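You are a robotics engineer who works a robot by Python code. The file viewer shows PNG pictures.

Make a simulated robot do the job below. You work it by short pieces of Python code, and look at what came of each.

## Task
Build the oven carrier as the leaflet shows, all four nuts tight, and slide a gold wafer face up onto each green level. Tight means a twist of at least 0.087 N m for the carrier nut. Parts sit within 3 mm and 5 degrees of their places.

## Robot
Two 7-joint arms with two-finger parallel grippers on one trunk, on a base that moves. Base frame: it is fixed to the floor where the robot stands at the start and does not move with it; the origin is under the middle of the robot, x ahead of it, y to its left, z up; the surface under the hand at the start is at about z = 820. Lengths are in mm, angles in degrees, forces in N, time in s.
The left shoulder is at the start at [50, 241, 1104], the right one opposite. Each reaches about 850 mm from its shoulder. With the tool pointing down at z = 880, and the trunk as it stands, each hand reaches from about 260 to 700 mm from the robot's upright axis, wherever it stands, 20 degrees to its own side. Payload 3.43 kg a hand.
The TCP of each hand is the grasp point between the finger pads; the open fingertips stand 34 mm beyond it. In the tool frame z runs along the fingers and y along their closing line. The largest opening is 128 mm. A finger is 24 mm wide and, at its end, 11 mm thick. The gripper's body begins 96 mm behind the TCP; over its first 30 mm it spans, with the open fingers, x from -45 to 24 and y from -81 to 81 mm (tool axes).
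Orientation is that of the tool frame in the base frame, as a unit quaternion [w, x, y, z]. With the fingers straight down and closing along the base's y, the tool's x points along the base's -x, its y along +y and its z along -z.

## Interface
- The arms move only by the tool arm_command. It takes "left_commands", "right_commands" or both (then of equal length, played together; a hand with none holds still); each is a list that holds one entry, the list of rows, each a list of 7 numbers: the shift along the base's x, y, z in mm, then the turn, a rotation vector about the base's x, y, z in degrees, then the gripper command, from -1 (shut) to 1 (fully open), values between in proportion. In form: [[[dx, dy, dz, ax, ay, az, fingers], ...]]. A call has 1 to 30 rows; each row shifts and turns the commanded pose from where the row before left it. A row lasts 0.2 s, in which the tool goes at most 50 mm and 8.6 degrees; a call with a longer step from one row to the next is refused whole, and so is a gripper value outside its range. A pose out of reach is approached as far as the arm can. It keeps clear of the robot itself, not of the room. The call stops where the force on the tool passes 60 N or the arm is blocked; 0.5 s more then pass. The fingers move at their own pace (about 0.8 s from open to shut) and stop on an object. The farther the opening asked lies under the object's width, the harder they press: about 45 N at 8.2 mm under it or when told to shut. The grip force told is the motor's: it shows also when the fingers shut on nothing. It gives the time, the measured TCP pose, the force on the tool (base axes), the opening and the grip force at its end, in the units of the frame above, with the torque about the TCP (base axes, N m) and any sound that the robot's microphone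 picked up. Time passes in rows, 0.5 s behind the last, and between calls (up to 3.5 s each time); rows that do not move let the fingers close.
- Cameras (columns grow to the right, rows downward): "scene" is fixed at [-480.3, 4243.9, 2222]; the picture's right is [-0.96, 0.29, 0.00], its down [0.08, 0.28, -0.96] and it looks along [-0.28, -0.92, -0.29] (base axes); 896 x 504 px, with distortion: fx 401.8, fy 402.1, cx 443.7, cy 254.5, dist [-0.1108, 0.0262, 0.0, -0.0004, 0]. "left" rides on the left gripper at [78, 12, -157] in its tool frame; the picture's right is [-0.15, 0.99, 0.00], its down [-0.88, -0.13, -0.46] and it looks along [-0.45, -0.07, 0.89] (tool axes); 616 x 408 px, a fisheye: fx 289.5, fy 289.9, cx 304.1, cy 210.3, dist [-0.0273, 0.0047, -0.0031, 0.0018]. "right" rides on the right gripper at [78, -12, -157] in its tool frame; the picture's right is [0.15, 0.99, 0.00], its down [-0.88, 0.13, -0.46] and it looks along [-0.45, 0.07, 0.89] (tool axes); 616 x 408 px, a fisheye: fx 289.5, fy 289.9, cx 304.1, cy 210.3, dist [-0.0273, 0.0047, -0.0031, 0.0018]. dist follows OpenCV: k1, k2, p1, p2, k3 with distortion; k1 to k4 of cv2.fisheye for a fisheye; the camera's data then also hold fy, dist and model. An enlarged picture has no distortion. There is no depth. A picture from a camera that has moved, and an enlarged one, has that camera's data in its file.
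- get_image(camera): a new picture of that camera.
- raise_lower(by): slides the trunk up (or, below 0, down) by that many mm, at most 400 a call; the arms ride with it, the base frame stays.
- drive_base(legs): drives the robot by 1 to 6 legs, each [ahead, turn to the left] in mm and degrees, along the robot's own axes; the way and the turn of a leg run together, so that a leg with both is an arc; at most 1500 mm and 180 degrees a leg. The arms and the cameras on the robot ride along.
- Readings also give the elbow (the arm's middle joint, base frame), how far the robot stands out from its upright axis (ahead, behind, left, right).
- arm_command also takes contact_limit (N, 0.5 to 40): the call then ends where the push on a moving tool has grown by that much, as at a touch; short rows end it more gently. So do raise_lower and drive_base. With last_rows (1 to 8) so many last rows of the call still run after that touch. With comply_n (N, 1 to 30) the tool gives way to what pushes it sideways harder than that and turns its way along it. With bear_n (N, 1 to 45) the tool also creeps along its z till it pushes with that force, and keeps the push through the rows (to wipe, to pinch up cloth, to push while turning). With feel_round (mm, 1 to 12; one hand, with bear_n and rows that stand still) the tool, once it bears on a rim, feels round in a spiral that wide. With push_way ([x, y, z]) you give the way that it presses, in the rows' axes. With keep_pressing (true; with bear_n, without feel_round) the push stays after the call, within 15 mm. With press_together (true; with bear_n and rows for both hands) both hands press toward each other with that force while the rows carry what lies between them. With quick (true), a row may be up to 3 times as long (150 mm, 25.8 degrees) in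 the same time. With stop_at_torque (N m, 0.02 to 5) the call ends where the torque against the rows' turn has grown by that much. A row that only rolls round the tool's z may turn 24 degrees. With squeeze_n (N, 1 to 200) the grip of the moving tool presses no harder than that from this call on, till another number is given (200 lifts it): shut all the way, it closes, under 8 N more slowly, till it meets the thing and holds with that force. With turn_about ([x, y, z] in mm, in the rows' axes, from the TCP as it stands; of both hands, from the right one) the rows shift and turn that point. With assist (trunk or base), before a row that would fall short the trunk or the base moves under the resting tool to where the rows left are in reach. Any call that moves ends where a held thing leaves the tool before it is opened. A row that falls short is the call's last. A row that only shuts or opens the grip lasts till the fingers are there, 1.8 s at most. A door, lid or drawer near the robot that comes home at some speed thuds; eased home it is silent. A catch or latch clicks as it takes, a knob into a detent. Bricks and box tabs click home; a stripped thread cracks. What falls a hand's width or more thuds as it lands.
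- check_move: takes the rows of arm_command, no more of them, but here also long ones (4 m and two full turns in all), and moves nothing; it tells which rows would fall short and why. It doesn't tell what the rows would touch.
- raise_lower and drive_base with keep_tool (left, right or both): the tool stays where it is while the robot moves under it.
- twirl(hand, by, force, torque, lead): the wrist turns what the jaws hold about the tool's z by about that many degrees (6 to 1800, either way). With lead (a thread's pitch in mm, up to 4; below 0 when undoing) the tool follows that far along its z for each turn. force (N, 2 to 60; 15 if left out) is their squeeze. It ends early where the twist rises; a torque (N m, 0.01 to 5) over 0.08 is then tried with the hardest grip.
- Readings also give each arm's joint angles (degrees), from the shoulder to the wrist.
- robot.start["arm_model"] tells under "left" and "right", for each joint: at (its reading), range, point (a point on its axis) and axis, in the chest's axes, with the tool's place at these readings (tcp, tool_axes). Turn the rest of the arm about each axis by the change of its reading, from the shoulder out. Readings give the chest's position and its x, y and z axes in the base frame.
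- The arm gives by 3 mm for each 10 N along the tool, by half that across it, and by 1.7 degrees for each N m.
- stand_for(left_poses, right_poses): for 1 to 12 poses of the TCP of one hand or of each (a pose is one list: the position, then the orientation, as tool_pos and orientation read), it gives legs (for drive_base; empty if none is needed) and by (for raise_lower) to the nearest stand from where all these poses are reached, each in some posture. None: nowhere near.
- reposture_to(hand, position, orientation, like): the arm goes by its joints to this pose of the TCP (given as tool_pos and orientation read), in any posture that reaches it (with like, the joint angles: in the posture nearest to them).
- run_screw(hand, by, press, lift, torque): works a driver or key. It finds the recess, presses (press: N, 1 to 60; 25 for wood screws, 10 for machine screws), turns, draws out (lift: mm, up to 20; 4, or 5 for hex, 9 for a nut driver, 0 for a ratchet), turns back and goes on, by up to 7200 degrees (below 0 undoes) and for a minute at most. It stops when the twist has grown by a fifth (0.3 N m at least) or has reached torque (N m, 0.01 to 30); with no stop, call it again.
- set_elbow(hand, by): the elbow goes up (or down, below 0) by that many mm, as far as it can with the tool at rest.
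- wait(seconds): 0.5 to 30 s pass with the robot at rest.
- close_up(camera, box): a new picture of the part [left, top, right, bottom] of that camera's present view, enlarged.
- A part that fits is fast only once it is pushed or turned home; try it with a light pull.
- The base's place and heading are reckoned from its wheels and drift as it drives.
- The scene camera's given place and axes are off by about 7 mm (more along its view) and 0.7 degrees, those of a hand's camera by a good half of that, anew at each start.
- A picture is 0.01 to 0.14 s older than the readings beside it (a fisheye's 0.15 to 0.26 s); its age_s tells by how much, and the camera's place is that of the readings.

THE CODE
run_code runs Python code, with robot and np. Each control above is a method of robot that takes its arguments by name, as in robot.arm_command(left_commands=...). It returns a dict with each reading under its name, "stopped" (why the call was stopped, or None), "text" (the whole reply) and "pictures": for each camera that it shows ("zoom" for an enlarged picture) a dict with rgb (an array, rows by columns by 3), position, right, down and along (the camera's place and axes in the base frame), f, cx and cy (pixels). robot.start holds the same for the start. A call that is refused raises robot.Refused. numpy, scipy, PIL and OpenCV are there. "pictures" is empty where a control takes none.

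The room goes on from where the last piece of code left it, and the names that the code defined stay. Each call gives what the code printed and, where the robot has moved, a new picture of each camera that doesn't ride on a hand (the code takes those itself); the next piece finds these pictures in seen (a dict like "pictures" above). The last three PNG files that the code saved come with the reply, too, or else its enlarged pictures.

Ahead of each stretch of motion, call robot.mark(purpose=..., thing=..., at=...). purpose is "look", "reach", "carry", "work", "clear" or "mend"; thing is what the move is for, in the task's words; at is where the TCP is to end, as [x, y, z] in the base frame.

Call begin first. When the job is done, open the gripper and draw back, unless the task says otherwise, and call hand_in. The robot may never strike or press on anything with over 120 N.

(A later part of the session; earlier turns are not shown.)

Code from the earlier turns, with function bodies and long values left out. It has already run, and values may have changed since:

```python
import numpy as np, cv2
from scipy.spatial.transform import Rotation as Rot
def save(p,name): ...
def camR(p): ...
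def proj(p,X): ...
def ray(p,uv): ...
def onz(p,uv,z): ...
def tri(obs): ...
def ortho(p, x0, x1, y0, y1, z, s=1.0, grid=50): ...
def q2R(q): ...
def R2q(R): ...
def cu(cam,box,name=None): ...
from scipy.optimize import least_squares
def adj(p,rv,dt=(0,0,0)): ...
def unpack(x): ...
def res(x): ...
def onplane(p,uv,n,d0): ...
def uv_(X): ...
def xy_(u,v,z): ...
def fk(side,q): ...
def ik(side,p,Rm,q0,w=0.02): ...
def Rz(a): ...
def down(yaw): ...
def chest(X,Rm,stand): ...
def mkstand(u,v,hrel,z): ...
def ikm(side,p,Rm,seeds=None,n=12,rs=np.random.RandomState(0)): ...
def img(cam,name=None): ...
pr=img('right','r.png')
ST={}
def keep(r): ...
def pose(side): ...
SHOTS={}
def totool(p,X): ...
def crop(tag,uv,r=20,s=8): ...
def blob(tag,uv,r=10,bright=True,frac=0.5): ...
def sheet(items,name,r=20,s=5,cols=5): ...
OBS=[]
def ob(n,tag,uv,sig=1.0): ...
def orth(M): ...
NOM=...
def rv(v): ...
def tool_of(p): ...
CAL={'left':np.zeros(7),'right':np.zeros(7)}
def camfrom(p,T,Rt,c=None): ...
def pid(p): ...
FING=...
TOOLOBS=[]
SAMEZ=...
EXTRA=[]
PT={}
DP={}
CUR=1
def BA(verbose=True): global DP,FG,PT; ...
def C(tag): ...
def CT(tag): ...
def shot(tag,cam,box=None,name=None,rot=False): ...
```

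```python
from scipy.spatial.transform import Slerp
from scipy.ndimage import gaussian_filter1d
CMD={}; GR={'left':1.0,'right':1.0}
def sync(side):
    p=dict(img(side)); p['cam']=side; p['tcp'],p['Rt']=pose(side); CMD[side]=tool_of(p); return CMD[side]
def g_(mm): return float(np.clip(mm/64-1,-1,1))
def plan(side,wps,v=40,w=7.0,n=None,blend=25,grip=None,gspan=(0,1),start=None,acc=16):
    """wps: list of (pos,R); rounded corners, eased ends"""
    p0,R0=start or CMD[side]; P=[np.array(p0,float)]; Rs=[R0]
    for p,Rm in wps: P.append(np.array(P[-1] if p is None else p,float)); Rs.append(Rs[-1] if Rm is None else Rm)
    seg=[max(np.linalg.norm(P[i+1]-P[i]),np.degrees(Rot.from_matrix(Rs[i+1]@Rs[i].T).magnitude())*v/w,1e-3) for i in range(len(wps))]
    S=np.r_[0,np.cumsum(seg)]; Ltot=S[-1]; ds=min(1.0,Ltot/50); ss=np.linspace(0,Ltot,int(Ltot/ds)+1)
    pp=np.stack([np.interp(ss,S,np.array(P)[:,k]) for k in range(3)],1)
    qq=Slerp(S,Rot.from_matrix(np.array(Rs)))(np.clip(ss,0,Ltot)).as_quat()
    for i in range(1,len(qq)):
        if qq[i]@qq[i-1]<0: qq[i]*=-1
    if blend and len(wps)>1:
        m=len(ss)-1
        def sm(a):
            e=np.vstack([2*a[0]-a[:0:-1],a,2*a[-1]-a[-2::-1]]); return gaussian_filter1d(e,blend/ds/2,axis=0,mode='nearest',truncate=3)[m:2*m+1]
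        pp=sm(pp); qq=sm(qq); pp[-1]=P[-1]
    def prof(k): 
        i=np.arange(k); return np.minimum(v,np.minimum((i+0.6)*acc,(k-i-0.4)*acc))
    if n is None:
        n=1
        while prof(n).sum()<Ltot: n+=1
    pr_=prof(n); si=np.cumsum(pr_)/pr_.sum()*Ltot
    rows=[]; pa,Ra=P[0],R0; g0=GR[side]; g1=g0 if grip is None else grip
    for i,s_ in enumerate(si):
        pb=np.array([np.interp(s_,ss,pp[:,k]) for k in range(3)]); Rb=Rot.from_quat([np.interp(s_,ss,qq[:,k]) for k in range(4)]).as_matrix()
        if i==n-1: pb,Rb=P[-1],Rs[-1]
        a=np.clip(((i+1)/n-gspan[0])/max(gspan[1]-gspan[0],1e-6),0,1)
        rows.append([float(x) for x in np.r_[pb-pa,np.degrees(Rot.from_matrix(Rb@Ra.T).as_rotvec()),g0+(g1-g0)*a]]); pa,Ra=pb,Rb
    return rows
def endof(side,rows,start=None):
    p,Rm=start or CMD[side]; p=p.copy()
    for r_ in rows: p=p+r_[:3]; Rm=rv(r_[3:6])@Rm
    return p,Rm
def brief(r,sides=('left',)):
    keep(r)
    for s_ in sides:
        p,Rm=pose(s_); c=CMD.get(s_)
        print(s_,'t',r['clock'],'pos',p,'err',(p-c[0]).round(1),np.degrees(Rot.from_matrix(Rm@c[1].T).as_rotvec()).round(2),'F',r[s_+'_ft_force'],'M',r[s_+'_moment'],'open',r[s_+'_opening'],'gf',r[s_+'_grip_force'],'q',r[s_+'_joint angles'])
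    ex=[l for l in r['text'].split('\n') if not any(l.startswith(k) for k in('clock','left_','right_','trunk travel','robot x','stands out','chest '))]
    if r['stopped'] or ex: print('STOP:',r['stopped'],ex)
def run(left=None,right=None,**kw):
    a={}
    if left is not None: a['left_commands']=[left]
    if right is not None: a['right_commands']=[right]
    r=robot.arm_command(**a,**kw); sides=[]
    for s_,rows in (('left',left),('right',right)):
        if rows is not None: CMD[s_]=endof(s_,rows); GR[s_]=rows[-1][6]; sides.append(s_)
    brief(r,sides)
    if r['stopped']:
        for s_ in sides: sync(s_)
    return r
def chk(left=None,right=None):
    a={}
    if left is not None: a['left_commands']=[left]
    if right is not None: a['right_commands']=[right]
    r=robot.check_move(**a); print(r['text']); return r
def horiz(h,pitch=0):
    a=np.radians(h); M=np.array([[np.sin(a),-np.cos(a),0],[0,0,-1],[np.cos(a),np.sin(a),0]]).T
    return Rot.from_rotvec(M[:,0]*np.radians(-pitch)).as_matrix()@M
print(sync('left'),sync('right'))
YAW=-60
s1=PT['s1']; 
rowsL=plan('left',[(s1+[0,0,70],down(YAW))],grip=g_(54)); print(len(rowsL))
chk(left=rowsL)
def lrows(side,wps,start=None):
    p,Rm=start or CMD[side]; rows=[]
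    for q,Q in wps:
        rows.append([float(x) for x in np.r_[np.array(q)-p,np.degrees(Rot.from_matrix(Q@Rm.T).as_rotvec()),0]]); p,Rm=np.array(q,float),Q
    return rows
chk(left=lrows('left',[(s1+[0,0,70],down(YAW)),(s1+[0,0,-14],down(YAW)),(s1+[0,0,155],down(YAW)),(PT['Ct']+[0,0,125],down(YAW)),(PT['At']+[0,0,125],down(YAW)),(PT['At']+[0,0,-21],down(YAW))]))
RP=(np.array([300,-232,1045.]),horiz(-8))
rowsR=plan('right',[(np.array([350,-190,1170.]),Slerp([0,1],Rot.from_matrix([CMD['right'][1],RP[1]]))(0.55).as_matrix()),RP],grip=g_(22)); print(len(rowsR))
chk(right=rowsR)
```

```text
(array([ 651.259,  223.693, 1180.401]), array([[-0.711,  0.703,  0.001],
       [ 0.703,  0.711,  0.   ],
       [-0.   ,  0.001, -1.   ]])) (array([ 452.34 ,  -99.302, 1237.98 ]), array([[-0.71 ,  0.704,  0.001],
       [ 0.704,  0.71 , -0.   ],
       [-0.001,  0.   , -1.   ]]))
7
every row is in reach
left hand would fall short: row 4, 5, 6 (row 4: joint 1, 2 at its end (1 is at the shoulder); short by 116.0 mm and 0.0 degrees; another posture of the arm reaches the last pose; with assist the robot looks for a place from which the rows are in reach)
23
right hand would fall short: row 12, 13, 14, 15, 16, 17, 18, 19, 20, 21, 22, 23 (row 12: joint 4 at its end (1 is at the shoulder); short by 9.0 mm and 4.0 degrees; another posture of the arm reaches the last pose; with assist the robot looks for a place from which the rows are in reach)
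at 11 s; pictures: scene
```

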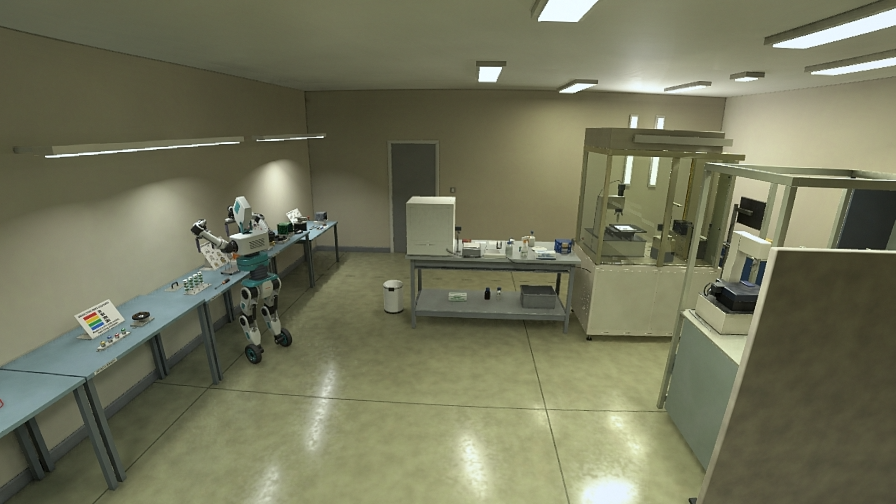

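```python
def curstand():
    x,y,h=ST['robot x, y, heading']; return (x,y,h,ST['chest position'][2])
def world(side,q,S=None):
    S=S or curstand(); P,Q,pts_,_=fk(side,q); M=Rz(S[2]); o=np.array([S[0],S[1],S[3]]); return M@P+o,M@Q,pts_@M.T+o
S=curstand(); print(S)
qL=np.array(ST['left_joint angles']); qR=np.array(ST['right_joint angles'])
sol=ikm('left',*chest(s1+[0,0,90],down(YAW),S),seeds=[np.array([80,79,-83,119,95,-90,30.])]); print(sol)
qt=sol[0][0]
for a in np.linspace(0,1,9):
    P,Q,pp=world('left',qL+(qt-qL)*a); print(P.round(0),Q[:,2].round(2),pp[3].round(0))
for nm_,(X,Rm) in dict(RP=RP,RP2=(np.array([300,-270,1045.]),horiz(0)),RP3=(np.array([290,-250,1080.]),horiz(-8,15))).items():
    print(nm_,Rm[:,2])
    for q,e,mg in ikm('right',*chest(X,Rm,S),n=16)[:6]: print('  ',q.round(0),round(e,1),round(mg),fk('right',q)[2][3].round(0))
print(qR)
```

```text
(211.1, 271.3, -44.9, 1203.3)
[(array([103.399,  78.525, -90.835, 116.857,  98.006, -99.727,  23.883]), np.float64(0.00758908590562602), np.float64(15.273115239012284))]
[ 649.  222. 1182.] [ 0.  0. -1.] [ 610.  520. 1418.]
[ 693.  277. 1184.] [ 0.03 -0.06 -1.  ] [ 594.  576. 1394.]
[ 719.  323. 1170.] [ 0.02 -0.11 -0.99] [ 586.  617. 1357.]
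[ 732.  349. 1141.] [-0.01 -0.16 -0.99] [ 587.  643. 1312.]
[ 736.  353. 1107.] [-0.06 -0.2  -0.98] [ 598.  650. 1269.]
[ 734.  339. 1076.] [-0.11 -0.2  -0.97] [ 617.  642. 1233.]
[ 731.  315. 1053.] [-0.12 -0.17 -0.98] [ 641.  622. 1212.]
[ 730.  290. 1041.] [-0.09 -0.1  -0.99] [ 665.  593. 1208.]
[ 736.  272. 1039.] [-0. -0. -1.] [ 684.  563. 1222.]
RP [ 0.99  -0.139  0.   ]
   [ -16.   14.   37.  127.   97.  -63. -146.] 0.0 17 [ -19. -328. -290.]
   [-22.  22.  34. 127. -77.  53.  31.] 0.0 17 [ -42. -368. -268.]
   [-33.  37.  29. 127. -62.  36.  23.] 0.1 17 [ -66. -435. -213.]
   [ 20. 102. -65. 127.  68.  42. -89.] 0.0 17 [  42. -548.   48.]
   [ 37. 101. -80. 127.  65.  39. -87.] 0.0 17 [  29. -549.   34.]
   [   1.  105.  -50.  127. -107.  -47.   89.] 0.0 17 [  62. -544.   66.]
RP2 [1. 0. 0.]
   [-14.  32.  31. 113. -66.  60.  25.] 0.0 31 [   3. -413. -254.]
   [-31.  54.  25. 113. -34.  40.   3.] 0.0 31 [ -23. -498. -158.]
   [-23.  44.  27. 113. -51.  47.  16.] 0.0 31 [ -18. -464. -205.]
   [ 18.  98. -57. 113.  45.  44. -62.] 0.0 31 [  52. -550.   30.]
   [ -19.  107.  -29.  113. -120.  -54.  108.] 0.0 31 [  94. -540.   74.]
   [  -5.   20.   37.  113.  103.  -74. -150.] 0.0 22 [  39. -358. -288.]
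RP3 [ 0.957 -0.134 -0.259]
   [ -15.   35.   39.  131.   91.  -65. -122.] 0.0 13 [   2. -429. -242.]
   [-18.  38.  39. 131. -87.  61.  58.] 0.0 13 [  -8. -443. -229.]
   [ 45. 111. -69. 131.  36.  17. -44.] 0.0 13 [ -13. -537.   73.]
   [  11.  121.  -47.  131. -112.  -32.  109.] 0.0 13 [  36. -514.  148.]
   [142.  17. 137. 131.  98.  88. -78.] 0.0 10 [ 242. -347.  220.]
   [170.  99. 147. 144. 137.  49. 172.] 138.7 0 [  56. -545.  -63.]
[ 116.5   21.5  -76.3   81.1  -67.   115.5 -112.1]
at 11 s; pictures: none, as the robot has not moved
```

```python
RP=(np.array([305,-255,1050.]),horiz(-3))
qtR,e,mg=ikm('right',*chest(*RP,S),seeds=[np.array([-14,32,31,113,-66,60,25.])])[0]; print(qtR,e,mg)
for a in np.linspace(0,1,11):
    P,Q,pp=world('right',qR+(qtR-qR)*a); print(P.round(0),Q[:,2].round(2),Q[:,1].round(2),pp[3].round(0))
fake=dict(pr); fake['cam']='right'; c=camfrom(fake,*RP); print(c['position'],[proj(c,PT[k+'t']).round(0) for k in 'ABCD'])
mid=Slerp([0,1],Rot.from_matrix([CMD['right'][1],RP[1]]))
for m,a in (((330,-260,1200),0.45),((300,-300,1160),0.6),((350,-280,1150),0.6)):
    rowsR=plan('right',[(np.array(m,float),mid(a).as_matrix()),RP],grip=g_(22),blend=60,w=8); print(len(rowsR)); chk(right=rowsR)
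```

```text
[-17.577  29.746  31.572 119.047 -69.644  55.266  28.614] 0.004509620798441092 24.9529713472934
[ 448. -100. 1240.] [ 0. -0. -1.] [ 0.71  0.71 -0.  ] [ 195. -188. 1339.]
[ 471.  -65. 1203.] [ 0.08  0.24 -0.97] [0.8  0.57 0.21] [ 206. -207. 1278.]
[ 484.  -37. 1182.] [ 0.17  0.48 -0.86] [0.88 0.32 0.35] [ 207. -216. 1213.]
[ 492.  -24. 1174.] [ 0.27  0.67 -0.69] [0.93 0.01 0.37] [ 197. -216. 1149.]
[ 495.  -28. 1170.] [ 0.39  0.78 -0.49] [ 0.92 -0.31  0.24] [ 177. -205. 1088.]
[ 492.  -50. 1165.] [ 0.53  0.8  -0.28] [ 0.84 -0.55 -0.  ] [ 147. -185. 1034.]
[ 479.  -87. 1153.] [ 0.67  0.73 -0.1 ] [ 0.68 -0.66 -0.31] [ 109. -157.  989.]
[ 455. -132. 1132.] [0.81 0.59 0.02] [ 0.48 -0.64 -0.61] [  64. -123.  957.]
[ 417. -179. 1104.] [0.92 0.39 0.08] [ 0.27 -0.48 -0.83] [ 16. -85. 938.]
[ 366. -221. 1074.] [0.98 0.17 0.06] [ 0.1  -0.25 -0.96] [-35. -45. 935.]
[ 305. -255. 1050.] [ 1.   -0.05  0.  ] [ 0. -0. -1.] [-84.  -5. 947.]
[ 139.152 -329.411 1063.698] [array([344., 275.]), array([338., 233.]), array([327., 255.]), array([321., 307.])]
21
right hand would fall short: row 12, 13, 14, 15, 16, 17, 18, 19, 20, 21 (row 12: joint 1, 3, 7 at its end (1 is at the shoulder); short by 15.0 mm and 8.0 degrees; another posture of the arm reaches the last pose; with assist the robot looks for a place from which the rows are in reach)
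21
right hand would fall short: row 11, 12, 13, 14, 15, 16, 17, 18, 19, 20, 21 (row 11: joint 7 at its end (1 is at the shoulder); short by 16.0 mm and 5.0 degrees; another posture of the arm reaches the last pose; with assist the robot looks for a place from which the rows are in reach)
21
right hand would fall short: row 13, 14, 15, 16, 17, 18, 19, 20, 21 (row 13: joint 3, 7 at its end (1 is at the shoulder); short by 15.0 mm and 8.0 degrees; another posture of the arm reaches the last pose; with assist the robot looks for a place from which the rows are in reach)
at 11 s; pictures: scene
```

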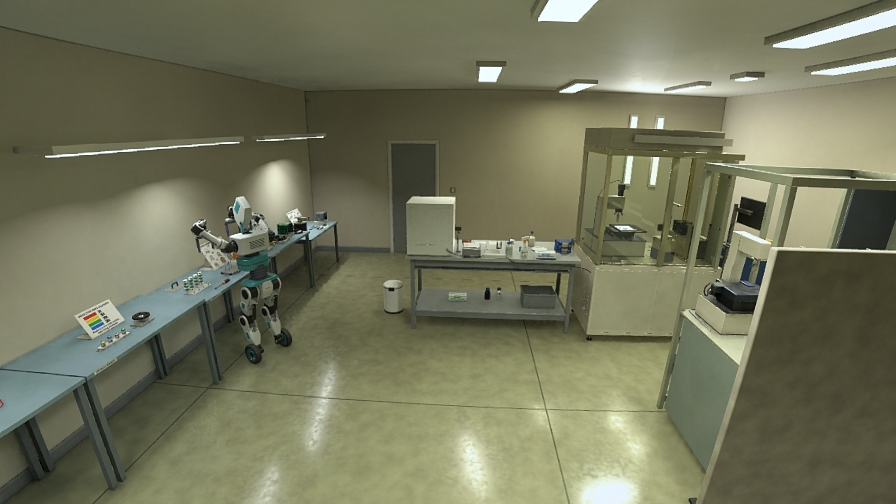

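```python
RP=(np.array([285,-245,1090.]),horiz(2,10))
qtR,e,mg=ikm('right',*chest(*RP,S),seeds=[np.array([-14,32,31,113,-66,60,25.])])[0]; print(qtR,e,mg)
tips=np.array([[sx*12,sy*80,z] for sx in(-1,1) for sy in (-1,1) for z in (34,-30,-96)]+[[90,-12,-157],[-45,81,-110],[-45,-81,-110]])
def dbox(X,lo,hi): return np.linalg.norm(np.maximum(0,np.maximum(np.array(lo)-X,X-np.array(hi))))
for a in np.linspace(0,1,11):
    P,Q,pp=world('right',qR+(qtR-qR)*a); W=P+tips@Q.T
    print(P.round(0),'cassette',round(min(dbox(uv_(x),(-262,470,800),(-78,650,1005)) for x in W)),'carrier',round(min(dbox(uv_(x),(40,440,800),(215,560,980)) for x in W)),pp[3].round(0))
c=camfrom(fake,*RP); print(c['position'],[proj(c,PT[k+'t']).round(0) for k in 'ABCD'])
```

```text
[-17.363  41.089  38.939 122.793 -70.11   63.263  43.385] 0.005998615262216721 21.207281568021585
[ 448. -100. 1240.] cassette 214 carrier 226 [ 195. -188. 1339.]
[ 465.  -72. 1207.] cassette 194 carrier 176 [ 201. -210. 1278.]
[ 473.  -54. 1188.] cassette 210 carrier 151 [ 196. -221. 1214.]
[ 476.  -49. 1179.] cassette 222 carrier 148 [ 180. -223. 1151.]
[ 473.  -60. 1172.] cassette 214 carrier 158 [ 154. -215. 1094.]
[ 462.  -85. 1164.] cassette 152 carrier 154 [ 120. -198. 1044.]
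[ 443. -120. 1151.] cassette 100 carrier 122 [  78. -174. 1005.]
[ 413. -157. 1133.] cassette 73 carrier 100 [  31. -144.  978.]
[ 375. -193. 1114.] cassette 42 carrier 108 [ -17. -112.  966.]
[ 331. -223. 1099.] cassette 47 carrier 133 [-66. -79. 968.]
[ 285. -245. 1090.] cassette 94 carrier 168 [-111.  -49.  984.]
[ 131.101 -333.413 1131.574] [array([351., 241.]), array([335., 202.]), array([322., 224.]), array([320., 274.])]
at 11 s; pictures: none, as the robot has not moved
```

```python
def mark(p,t,at): robot.mark(purpose=p,thing=t,at=[float(round(x,1)) for x in at])
mark('reach','gold wafers (wait by the cassette, clear of the carrier)',RP[0])
r=robot.reposture_to(hand='right',position=[float(x) for x in RP[0]],orientation=R2q(RP[1]),like=[float(x) for x in qtR]); CMD['right']=RP; brief(r,('right',))
T=s1+[0,0,90]; mark('reach','spacer column 1',T)
r=robot.reposture_to(hand='left',position=[float(x) for x in T],orientation=R2q(down(YAW)),like=[float(x) for x in qt]); CMD['left']=(T,down(YAW)); brief(r,('left','right'))
shot('l2','left',None,'l.png'); shot('r2','right',None,'r.png'); print(ST['chest position'])
```

```text
right t 16.6 pos [ 284.5 -245.8 1089.7] err [-0.5 -0.8 -0.3] [0.11 0.16 0.  ] F [0.2, 0.2, 0.7] M [0.01, 0.03, -0.02] open 128.0 gf 0.1 q [-46.0, 60.6, 46.9, 122.7, -44.3, 41.2, 25.2]
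left t 21.0 pos [ 735.8  272.3 1037.5] err [ 0.2  0.4 -1.7] [-0.1   0.06 -0.  ] F [0.1, 0.5, 0.6] M [-0.02, -0.06, -0.01] open 128.1 gf 0.1 q [92.2, 78.1, -78.2, 117.1, 97.0, -102.3, 24.5]
right t 21.0 pos [ 285.1 -245.4 1090.4] err [ 0.1 -0.4  0.4] [0.06 0.21 0.06] F [-0.6, -0.2, -0.9] M [-0.01, 0.02, 0.02] open 128.0 gf 0.3 q [-47.0, 61.0, 47.4, 122.7, -43.6, 40.8, 24.7]
[212.4, 272.0, 1200.7]
at 21 s; pictures: scene, l.png, r.png
```

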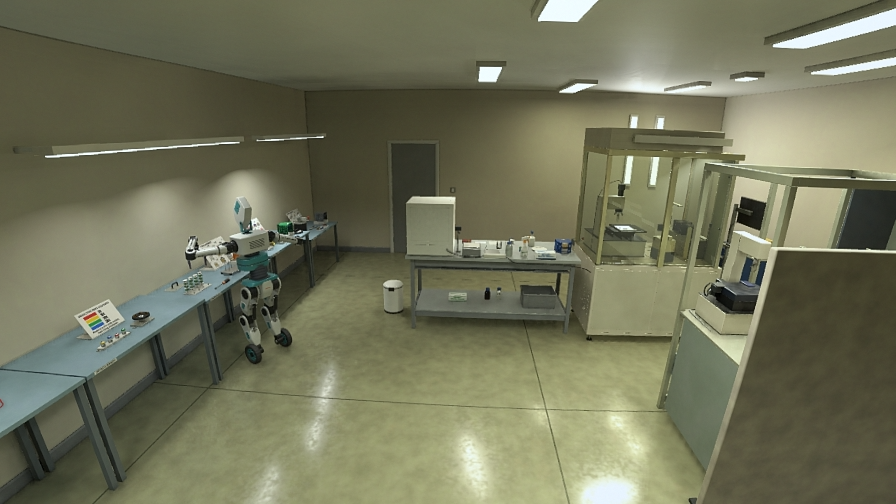

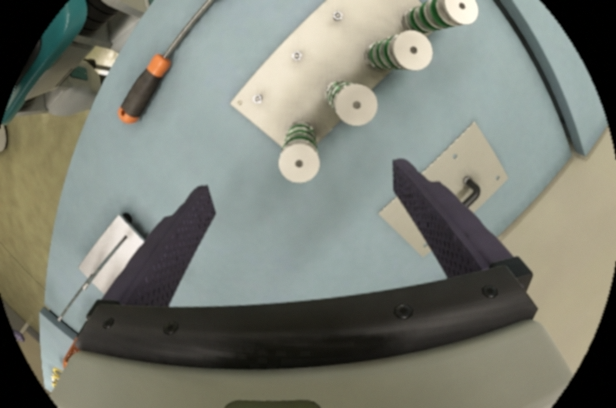

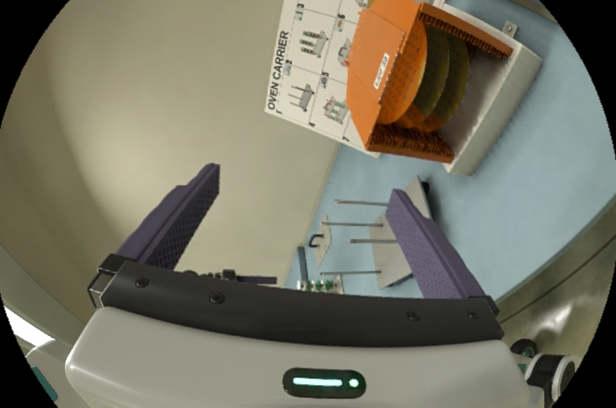

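```python
def rot90(tag,name): save(np.ascontiguousarray(np.rot90(SHOTS[tag]['rgb'],-1)),name)
shot('leaf3','right',[265,30,375,140]); rot90('leaf3','z1.png')
shot('car_r2','right',[305,185,410,290],'z2.png')
shot('cas_r2','right',[350,0,520,170]); rot90('cas_r2','z3.png')
```

```text
at 21 s; pictures: z1.png, z2.png, z3.png
```

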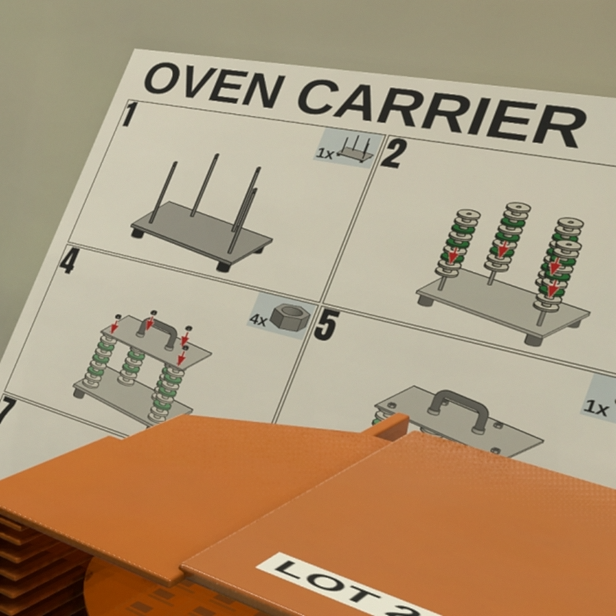

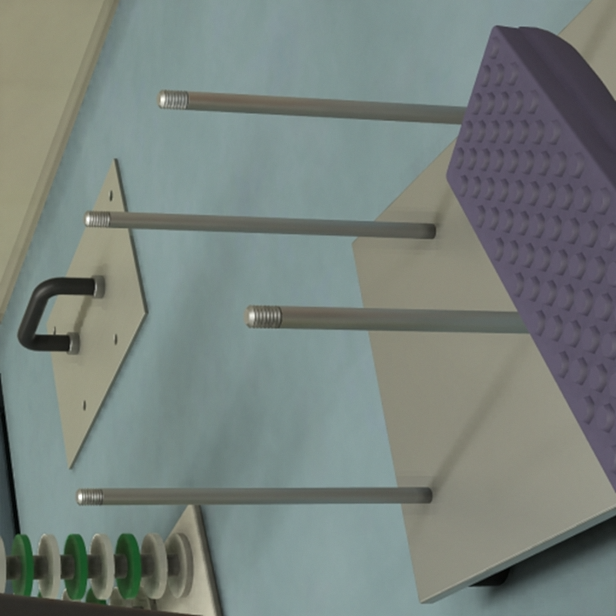

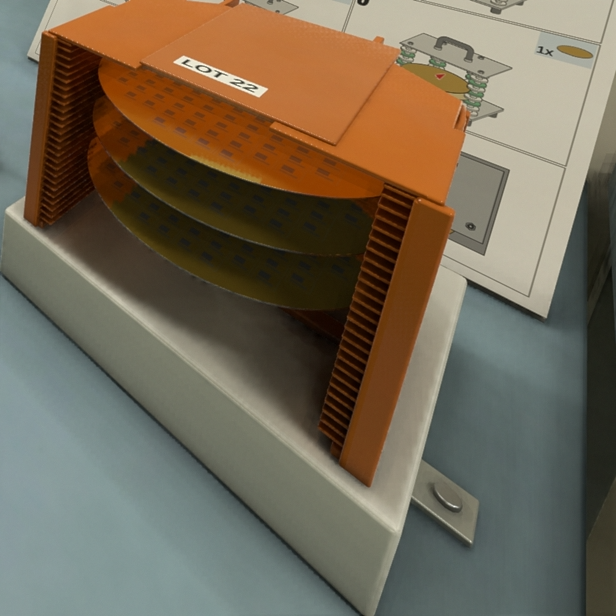

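```python
shot('tray_l2a','left',[225,35,385,195],'z1.png')
shot('tray_l2b','left',[320,0,490,130],'z2.png')
shot('plate_l2','left',[375,115,520,260],'z3.png')
shot('car_l2','left',[45,205,165,325]);
```

```text
at 21 s; pictures: z1.png, z2.png, z3.png
```

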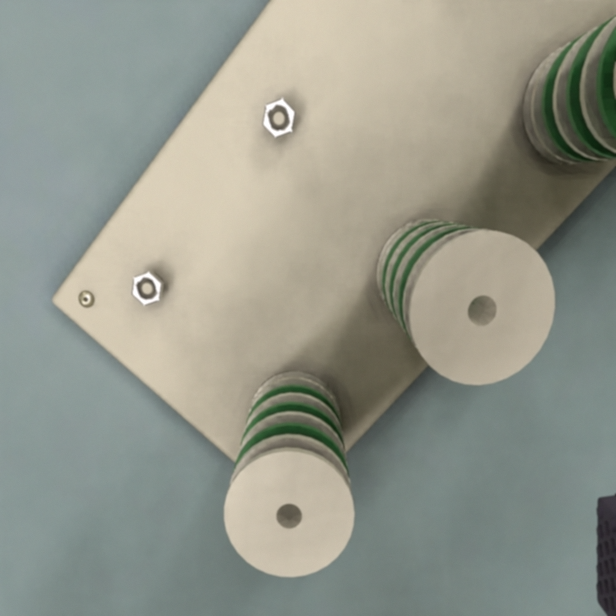

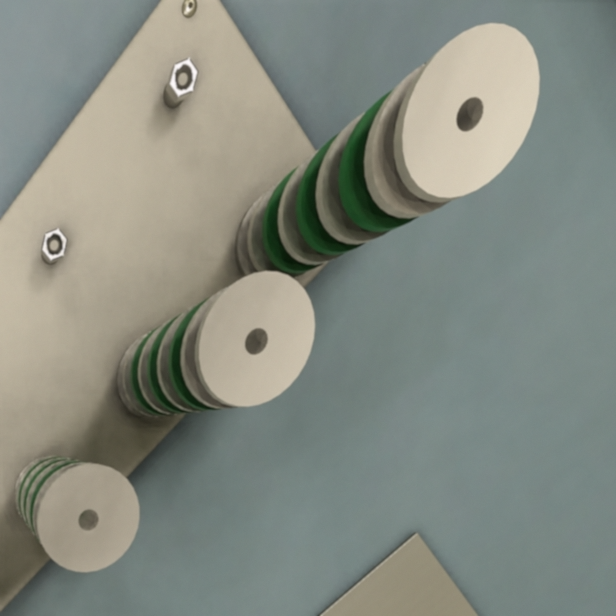

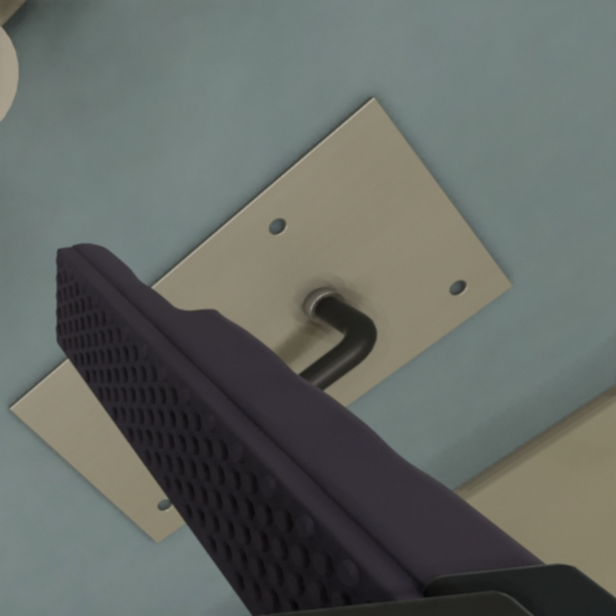

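```python
n0=len(OBS)
for tag,d in {'tray_l2a':dict(s1=(289,516),s2=(482,311)),'tray_l2b':dict(s2=(88,520),s3=(256,341),s4=(470,114)),'plate_l2':dict(hB=(277.5,226),hA=(458,288))}.items():
    for n,uv in d.items(): ob(n,tag,blob(tag,uv,22 if tag!='plate_l2' else 13,False),0.7)
for tag,d in {'tray_l2a':dict(n1=(147,289),n2=(279,117.5),t1=(52,299)),'tray_l2b':dict(n3=(54,245),n4=(183,78)),'plate_l2':dict(pA=(511,285),pB=(374,97),pC=(9,408),pD=(157,543)),'plate_r1':dict(pA=(423,376),pB=(468,183),pC=(76,277),pD=(62,454)),
   'car_r2':dict(Bt=(162,99),Ct=(87.5,219),At=(250,316),Dt=(79.5,496.5),c3=(352,241),c4=(420,603),pD=(115,158),pC=(146,314),pB=(70,469))}.items():
    for n,uv in d.items(): ob(n,tag,uv,1.0)
SAMEZ[-1]+=['pA','pB','pC','pD']
sheet([(t,uv) for n,t,uv,sg in OBS[n0:]],'z1.png',r=16,s=3,cols=12)
BA()
save(SHOTS['car_l2'],'z2.png')
```

```text
car_r0 {} rms 0.65
car_r1 {} rms 0.38
car_l1 {'c4': [-2.1, 0.7]} rms 0.87
car_l0 {'Bt': [-0.1, 2.0]} rms 0.88
tray_l1 {} rms 0.45
tray_r0 {'t1': [3.5, -0.1]} rms 1.19
tray_r1 {} rms 0.54
plate_r1 {'pA': [-1.3, -1.0]} rms 0.51
s1_l1 {} rms 0.18
tray_l2a {} rms 0.37
tray_l2b {} rms 0.17
plate_l2 {} rms 0.38
car_r2 {'c3': [0.6, 1.8]} rms 0.55
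fingA_l1 [-1.5 -0.5] fingA_l1 [ 0.5 -1.3] fingB_l1 [ 0.3 -1.1] fingB_l1 [0.8 3.6] fingA_r1 [1.2 2.3] fingA_r1 [-0.6 -1.3] fingB_r1 [-0.3 -0.2] fingB_r1 [-0.1 -0.5] 
CAL {'left': array([ 0.104, -0.044, -0.194, -3.251,  1.375,  8.816,  0.   ]), 'right': array([ 0.049,  0.022,  0.12 ,  4.42 , -1.204, -3.702,  0.   ])} 
sd [0.083 0.103 0.073 0.552 0.358 1.099 0.002 0.06  0.066 0.065 0.567 0.285 1.161 0.002] fing [64.581 11.581] stands [ 6.559 -5.925  0.684] rms 0.6032897825452354
left [ 268.7  285.9 1237.9] [-0.16  0.01  0.53 -0.03 -0.02 -0.01]
left [ 603.7  287.5 1337.3] [-0.05 -0.66 -0.28  0.04 -0.   -0.08]
left [ 707.4  345.6 1195.8] [ 0.44  0.14 -0.86 -0.01  0.01  0.23]
right [ 135.7 -328.5 1127.3] [-0.    0.02  0.25  0.01 -0.02  0.  ]
right [ 353.9 -107.4 1294.1] [ 0.17 -0.02  0.16  0.01 -0.02  0.01]
right [ 389.5  -53.5 1394.4] [-0.39  0.45  0.08  0.03  0.   -0.  ]
At [ 437.6 -113.5  977.1] [0.7 0.5 0.6]
Bt [ 532.6 -124.8  976.9] [0.6 0.5 0.6]
Ct [576.7 -53.4 977. ] [0.6 0.5 0.7]
Dt [524.2  26.5 977.1] [0.5 0.5 0.6]
c1 [ 397.7 -114.8  844.8] [0.8 0.6 0.7]
c2 [ 519.5 -189.9  844.8] [0.8 0.7 0.8]
c3 [629.7 -12.9 844.8] [0.8 0.6 0.8]
c4 [507.3  63.1 844.7] [0.7 0.6 0.7]
hA [1043.   339.6  821.8] [1.3 1.  1. ]
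hB [947.7 332.1 821.8] [1.  0.9 1. ]
hC [918.6 253.4 821.8] [1.1 0.9 1. ]
hD [985.8 185.6 821.8] [1.2 0.9 1. ]
n1 [669.5 294.7 837.2] [0.6 0.8 1.2]
n2 [693.7 360.8 837.2] [0.6 0.9 1.2]
n3 [718.1 426.1 837.2] [0.7 1.  1.2]
n4 [742.3 492.  837.2] [0.7 1.2 1.2]
pA [1065.7  349.8  821.8] [1.4 1.1 1. ]
pB [951.1 392.2 821.7] [1.1 1.1 1. ]
pC [881.3 205.6 821.7] [0.9 0.8 1. ]
pD [996.2 162.8 821.8] [1.2 0.8 1. ]
s1 [734.9 270.8 948.7] [0.5 0.6 0.9]
s2 [759.  336.3 948.7] [0.6 0.7 0.9]
s3 [783.4 401.9 948.7] [0.6 0.8 0.9]
s4 [807.8 467.5 948.7] [0.7 1.  0.9]
t1 [636.3 276.  822.7] [0.6 0.8 1.1]
t2 [730.4 528.4 822.8] [1.  1.4 1.2]
t4 [747.7 235.7 822.7] [1.2 1.1 1.2]
at 21 s; pictures: z1.png, z2.png
```

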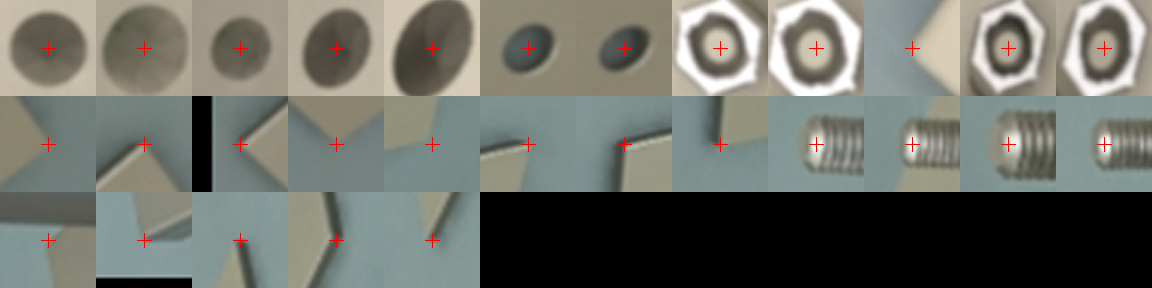

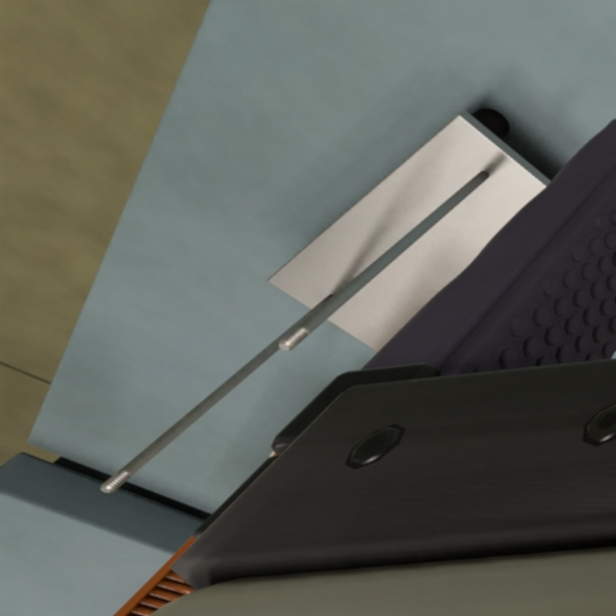

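```python
from scipy.ndimage import map_coordinates
def circ(c,r,n=72,Rm=np.eye(3)):
    a=np.linspace(0,2*np.pi,n,endpoint=False); return np.array(c)+np.stack([r*np.cos(a),r*np.sin(a),0*a],1)@Rm.T
def edgefit(cam,c,r,span=1.2,fixr=False,sel=None,sign=0,n=72,Rm=np.eye(3),iters=2):
    """fit a circle lying in the plane through c with normal Rm[:,2] to image edges"""
    im=cam['rgb'].astype(float); c=np.array(c,float); a=np.linspace(0,2*np.pi,n,endpoint=False)
    if sel is not None: a=a[sel(np.degrees(a))]
    D=np.stack([np.cos(a),np.sin(a),0*a],1)@Rm.T
    for it in range(iters):
        rr=r+np.linspace(-span,span,61); X=c+D[:,None,:]*rr[None,:,None]; uv=proj(cam,X)
        v=np.stack([map_coordinates(im[...,k],[uv[...,1],uv[...,0]],order=1,mode='nearest') for k in range(3)],-1)
        g=gaussian_filter1d(v,2.5,axis=1,order=1); g=np.linalg.norm(g,axis=2) if sign==0 else sign*g.mean(2)
        k=g.argmax(1); wt=g.max(1); e=rr[k]; ok=(k>1)&(k<59)
        E=np.stack([np.cos(a)*e,np.sin(a)*e],1)[ok]
        s=least_squares(lambda x:np.hypot(E[:,0]-x[0],E[:,1]-x[1])-(r if fixr else x[2]),[0,0,r],loss='cauchy',f_scale=0.1)
        c=c+Rm@np.array([s.x[0],s.x[1],0]); r=r if fixr else s.x[2]
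    return c,r,float(np.median(np.abs(s.fun))),int(ok.sum())
for t,n in (('tray_l2a','s1'),('tray_l2a','s2'),('tray_l2b','s3'),('tray_l2b','s4')):
    print(n,PT[n],edgefit(C(t),PT[n],16,2.5),edgefit(C(t),PT[n],3.2,1))
print('hole',edgefit(C('plate_l2'),PT['hB'],3.5,1.5),edgefit(C('plate_r1'),PT['hC'],3.5,1.5))
c=C('car_r2'); d=np.linalg.norm(PT['At']-c['position']); print('rod dia',(329-306)/c['f']*((PT['At']-c['position'])@c['along']))
save(ortho(C('tray_l2a'),655,710,280,375,837.2,8,grid=10),'z1.png')
```

```text
s1 [734.908 270.764 948.7  ] (array([734.801, 270.667, 948.7  ]), np.float64(17.508025028084013), 0.015190172890084952, 72) (array([734.805, 270.65 , 948.7  ]), np.float64(3.390661658616698), 0.03245716329219239, 72)
s2 [759.033 336.346 948.687] (array([759.087, 336.257, 948.687]), np.float64(17.5534393228343), 0.05115719483729286, 72) (array([759.188, 336.255, 948.687]), np.float64(3.417960825085335), 0.03007251203613781, 72)
s3 [783.427 401.88  948.682] (array([783.53 , 401.874, 948.682]), np.float64(17.518822351377796), 0.011117959926188803, 72) (array([783.509, 401.866, 948.682]), np.float64(3.3773279045662967), 0.033989309854944416, 72)
s4 [807.809 467.486 948.673] (array([807.937, 467.48 , 948.673]), np.float64(17.492499496898592), 0.0045957624974111155, 72) (array([807.933, 467.485, 948.673]), np.float64(3.3835101792710063), 0.0319492170032496, 72)
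hole (array([947.709, 331.964, 821.768]), np.float64(3.6522579433068434), 0.05252703380165302, 72) (array([918.547, 253.358, 821.758]), np.float64(3.6441066505832995), 0.08773285388115015, 72)
rod dia 5.848647965872718
at 21 s; pictures: z1.png
```

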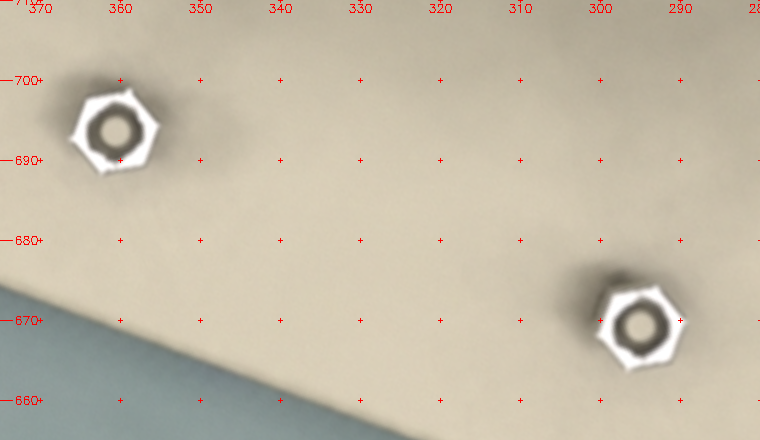

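```python
def est(tag):
    p=SHOTS[tag]; T,Rt=tool_of(p); d=DP.get(pid(p),np.zeros(6)); return T+d[:3],rv(d[3:])@Rt
Te,Re=est('tray_l2a'); print(Te,Te-CMD['left'][0],np.degrees(Rot.from_matrix(Re@CMD['left'][1].T).as_rotvec()))
OFF=Te-CMD['left'][0]   # actual minus commanded
G=np.array([734.8,270.65,948.7-14])
mark('reach','spacer column 1',G)
rows=plan('left',[(G-OFF*[1,1,0.5],None)],v=28,acc=10,grip=g_(50),gspan=(0,0.4)); print(len(rows))
r=run(left=rows,squeeze_n=20)
shot('g1','left',[235,130,375,270],'z1.png')
ct=CT('g1'); print(edgefit(ct,[0,0,-14],17.5,2.5,Rm=np.eye(3)),edgefit(ct,[0,0,-14],3.4,1.5))
```

```text
[ 736.315  272.298 1037.289] [ 0.709  0.424 -1.899] [-0.017  0.018  0.201]
7
left t 22.9 pos [734.1 268.9 933.9] err [ 0.  -1.3 -1.7] [ 0.  0. -0.] F [-0.8, 0.4, -1.2] M [-0.01, -0.01, 0.0] open 96.0 gf 0.0 q [79.4, 78.9, -84.4, 118.6, 85.9, -86.7, 24.4]
STOP: None ["left joints allow a turn about the tool's z of: [190.0, -140.0]"]
(array([  0.754,   0.213, -14.   ]), np.float64(17.495550027639354), 0.07657829177361108, 72) (array([  0.716,   0.214, -14.   ]), np.float64(3.418093477487421), 0.03948219098218675, 72)
at 23 s; pictures: scene, z1.png
```

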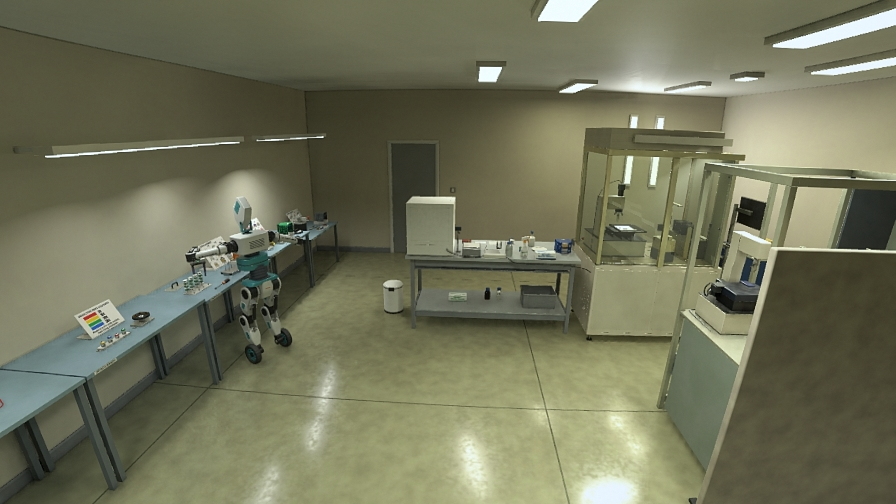

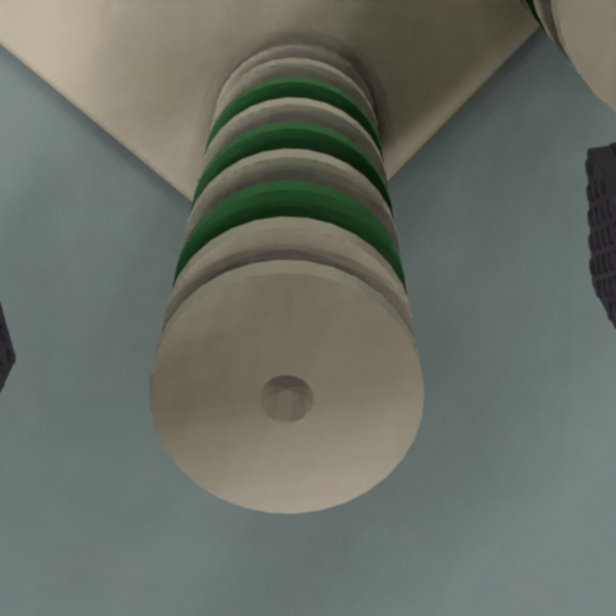

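```python
Z=lambda g,n=1:[[0,0,0,0,0,0,float(g)] for i in range(n)]
r=run(left=Z(-1),squeeze_n=20)
shot('g1b','left',[235,130,375,270],'z1.png')
ct=CT('g1b'); print(edgefit(ct,[0,0,-14],17.5,2.5),edgefit(ct,[0,0,-14],3.4,1.5))
print(r['text'])
```

```text
left t 26.2 pos [733.  270.1 935.3] err [-1.1 -0.1 -0.3] [-0.04  0.16  0.1 ] F [0.1, 0.1, -0.6] M [-0.01, 0.03, -0.01] open 34.5 gf 18.6 q [79.4, 79.0, -84.3, 118.6, 86.1, -86.8, 24.3]
STOP: None ["left joints allow a turn about the tool's z of: [190.0, -140.0]"]
(array([  1.096,  -0.268, -14.   ]), np.float64(17.390783783195044), 0.335673132426205, 72) (array([  1.046,  -0.326, -14.   ]), np.float64(3.4579920400948265), 0.05650400722090754, 72)
clock: 26.2
left_tool_pos: [733.0, 270.1, 935.3]
left_orientation: [-0.001, 0.499, 0.866, -0.001]
left_ft_force: [0.1, 0.1, -0.6]
left_mean force: [0.03, 0.11, -0.1]
left_moment: [-0.01, 0.03, -0.01]
left_opening: 34.5
left_grip_force: 18.6
left_joint angles: [79.4, 79.0, -84.3, 118.6, 86.1, -86.8, 24.3]
left_elbow: [686.4, 566.7, 1188.3]
right_tool_pos: [285.0, -245.1, 1089.3]
right_orientation: [-0.462, 0.552, -0.533, 0.446]
right_ft_force: [0.1, 0.0, 0.8]
right_mean force: [-0.07, -0.08, 0.04]
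right_moment: [0.0, 0.03, -0.01]
right_opening: 128.0
right_grip_force: 0.0
right_joint angles: [-46.9, 61.0, 47.4, 122.8, -43.6, 40.7, 24.7]
right_elbow: [-181.9, -68.2, 1096.8]
left joints allow a turn about the tool's z of: [190.0, -140.0]
trunk travel left (down, up): [-373.0, 28.0]
robot x, y, heading: [211.1, 271.3, -44.9]
stands out: [455.0, 280.0, 605.0, 582.0]
chest position: [212.9, 272.2, 1202.6]
chest axes: [[0.7103, -0.7039, 0.0], [0.7039, 0.7103, 0.0], [0.0, 0.0, 1.0]]
at 26 s; pictures: scene, z1.png
```

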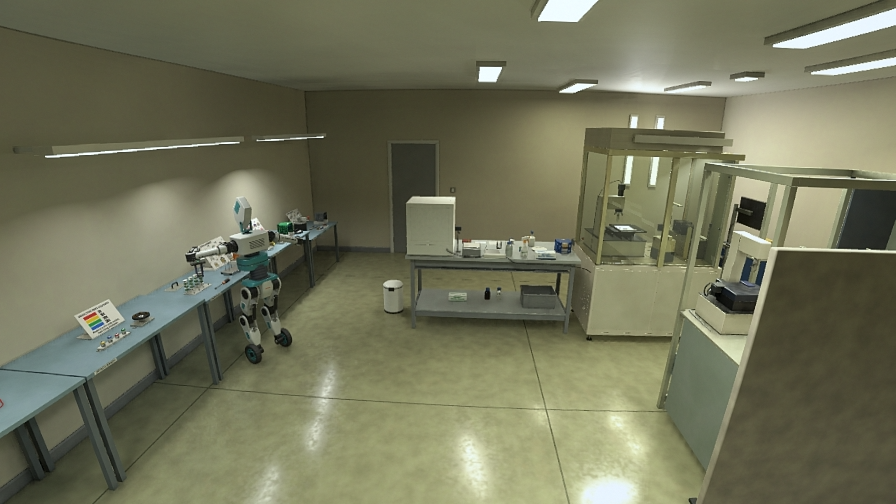

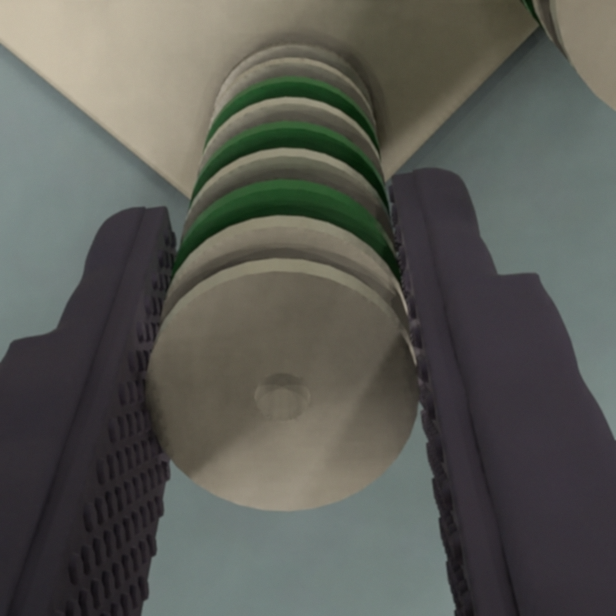

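```python
def brief(r,sides=('left',)):
    keep(r)
    for s_ in sides:
        p,Rm=pose(s_); c=CMD.get(s_)
        print(s_,'t',r['clock'],'pos',p,'err',(p-c[0]).round(1),np.degrees(Rot.from_matrix(Rm@c[1].T).as_rotvec()).round(2),'F',r.get(s_+'_mean force',r[s_+'_ft_force']),'M',r[s_+'_moment'],'open',r[s_+'_opening'],'gf',r[s_+'_grip_force'],'q',r[s_+'_joint angles'])
    ex=[l for l in r['text'].split('\n') if not any(l.startswith(k) for k in('clock','left_','right_','trunk travel','robot x','stands out','chest ','left joints','right joints'))]
    if r['stopped'] or ex: print('STOP:',r['stopped'],ex)
p0,R0=CMD['left']
T=PT['Ct']+[0,0,112+8]-R0@np.array([0.9,-0.1,0])
mark('carry','spacer column 1',T)
rows=plan('left',[(p0+[0,0,170],None),(T+[0,0,14],None),(T,None)],v=45,acc=12,blend=40); print(len(rows)); chk(left=rows)
r=run(left=rows+Z(-1,2))
shot('c1_l','left',[200,110,400,310],'z1.png'); shot('c1_r','right',[270,185,375,290],'z2.png')
```

```text
16
every row is in reach
left t 28.3 pos [ 711.1  225.2 1105.7] err [133.8 279.3   8.7] [-0.26  0.02 -0.26] F [-0.2, -0.5, -0.5] M [0.04, 0.01, -0.01] open 18.7 gf 0.1 q [96.9, 66.2, -71.8, 112.9, 102.7, -111.1, 34.1]
STOP: stopped in row 9 (left hand): the held thing left the tool; the commanded pose is now the measured one ['heard: thud', 'stopped in row 9 (left hand): the held thing left the tool; the commanded pose is now the measured one']
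at 29 s; pictures: scene, z1.png, z2.png
```

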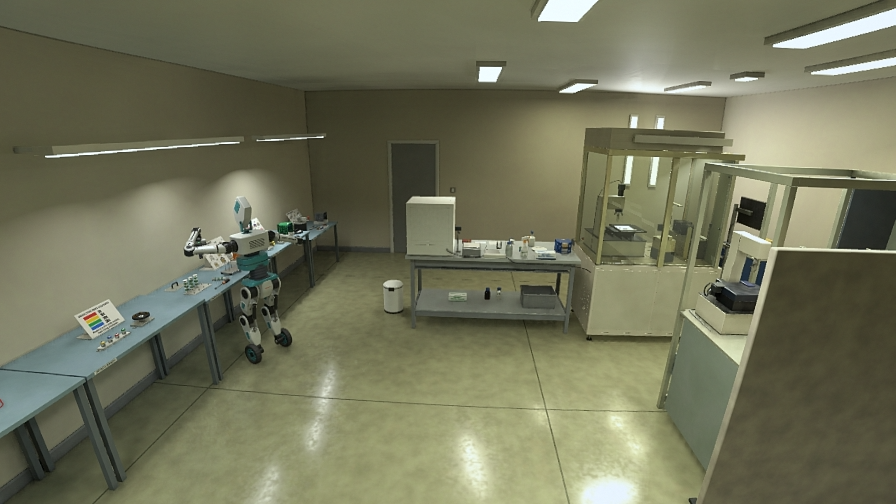

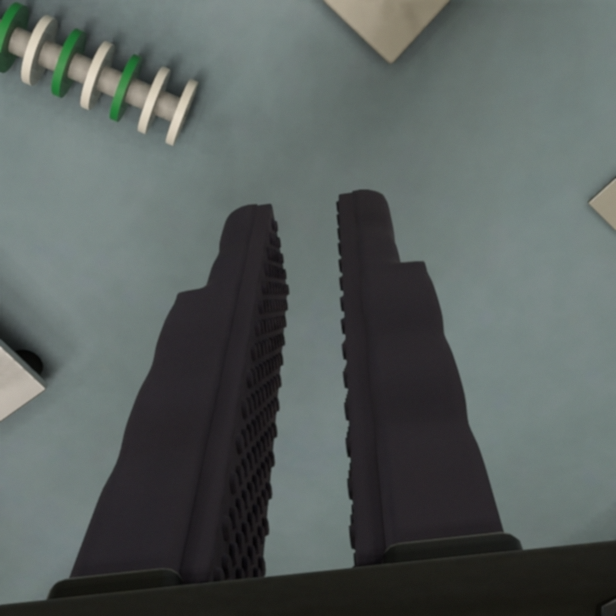

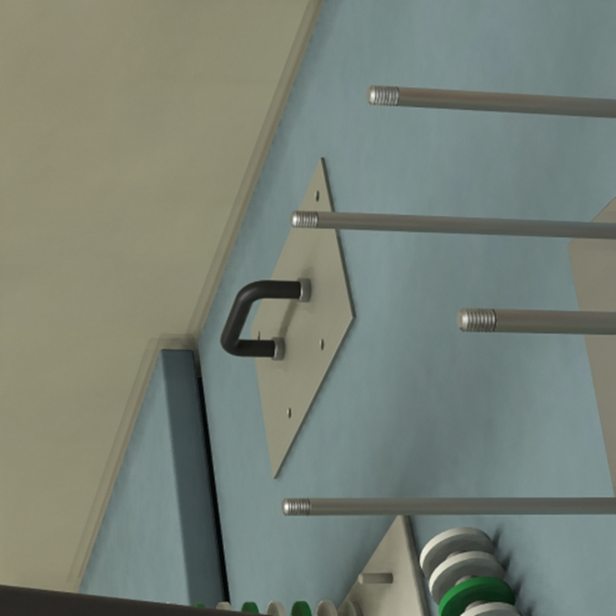

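```python
shot('m1','left',None,'l.png'); shot('m1z','left',[130,40,330,240],'z1.png'); shot('m1s','scene',[175,255,245,300],'z2.png')
print(r['text']); print(np.array(rows).round(1))
```

```text
clock: 28.3
left_tool_pos: [711.1, 225.2, 1105.7]
left_orientation: [0.001, 0.502, 0.865, -0.002]
left_ft_force: [-0.2, -0.5, -0.5]
left_moment: [0.04, 0.01, -0.01]
left_opening: 18.7
left_grip_force: 0.1
left_joint angles: [96.9, 66.2, -71.8, 112.9, 102.7, -111.1, 34.1]
left_elbow: [713.1, 504.2, 1227.5]
right_tool_pos: [285.2, -244.8, 1089.3]
right_orientation: [-0.462, 0.552, -0.533, 0.446]
right_ft_force: [0.4, -0.6, 0.3]
right_moment: [-0.01, -0.01, 0.02]
right_opening: 128.0
right_grip_force: 0.1
right_joint angles: [-46.8, 60.8, 46.7, 122.6, -43.5, 40.6, 24.0]
right_elbow: [-184.5, -65.8, 1100.1]
left joints allow a turn about the tool's z of: [200.0, -140.0]
trunk travel left (down, up): [-376.0, 25.0]
robot x, y, heading: [211.1, 271.5, -44.9]
stands out: [455.0, 280.0, 584.0, 581.0]
chest position: [212.5, 271.6, 1205.7]
chest axes: [[0.7104, -0.7038, -0.0002], [0.7038, 0.7104, -0.0001], [0.0002, 0.0, 1.0]]
heard: thud
stopped in row 9 (left hand): the held thing left the tool; the commanded pose is now the measured one
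[[  0.    0.    7.    0.    0.    0.   -1. ]
 [  0.    0.   18.6   0.    0.    0.   -1. ]
 [  0.    0.   30.2   0.    0.    0.   -1. ]
 [  0.    0.   41.9   0.    0.    0.   -1. ]
 [ -0.3  -0.6  43.    0.    0.    0.   -1. ]
 [ -7.3 -15.2  27.    0.    0.    0.   -1. ]
 [-17.9 -36.9   3.2   0.    0.    0.   -1. ]
 [-19.  -39.3   0.7   0.    0.    0.   -1. ]
 [-19.  -39.3   0.7   0.    0.    0.   -1. ]
 [-19.  -39.3   0.7   0.    0.    0.   -1. ]
 [-19.  -39.3   0.7   0.    0.    0.   -1. ]
 [-19.  -39.3   0.7   0.    0.    0.   -1. ]
 [-18.2 -37.6   0.5   0.    0.    0.   -1. ]
 [-11.8 -24.4  -2.8   0.    0.    0.   -1. ]
 [ -5.  -10.3  -7.    0.    0.    0.   -1. ]
 [ -1.5  -3.1  -3.5   0.    0.   -0.   -1. ]]
at 29 s; pictures: l.png, z1.png, z2.png
```

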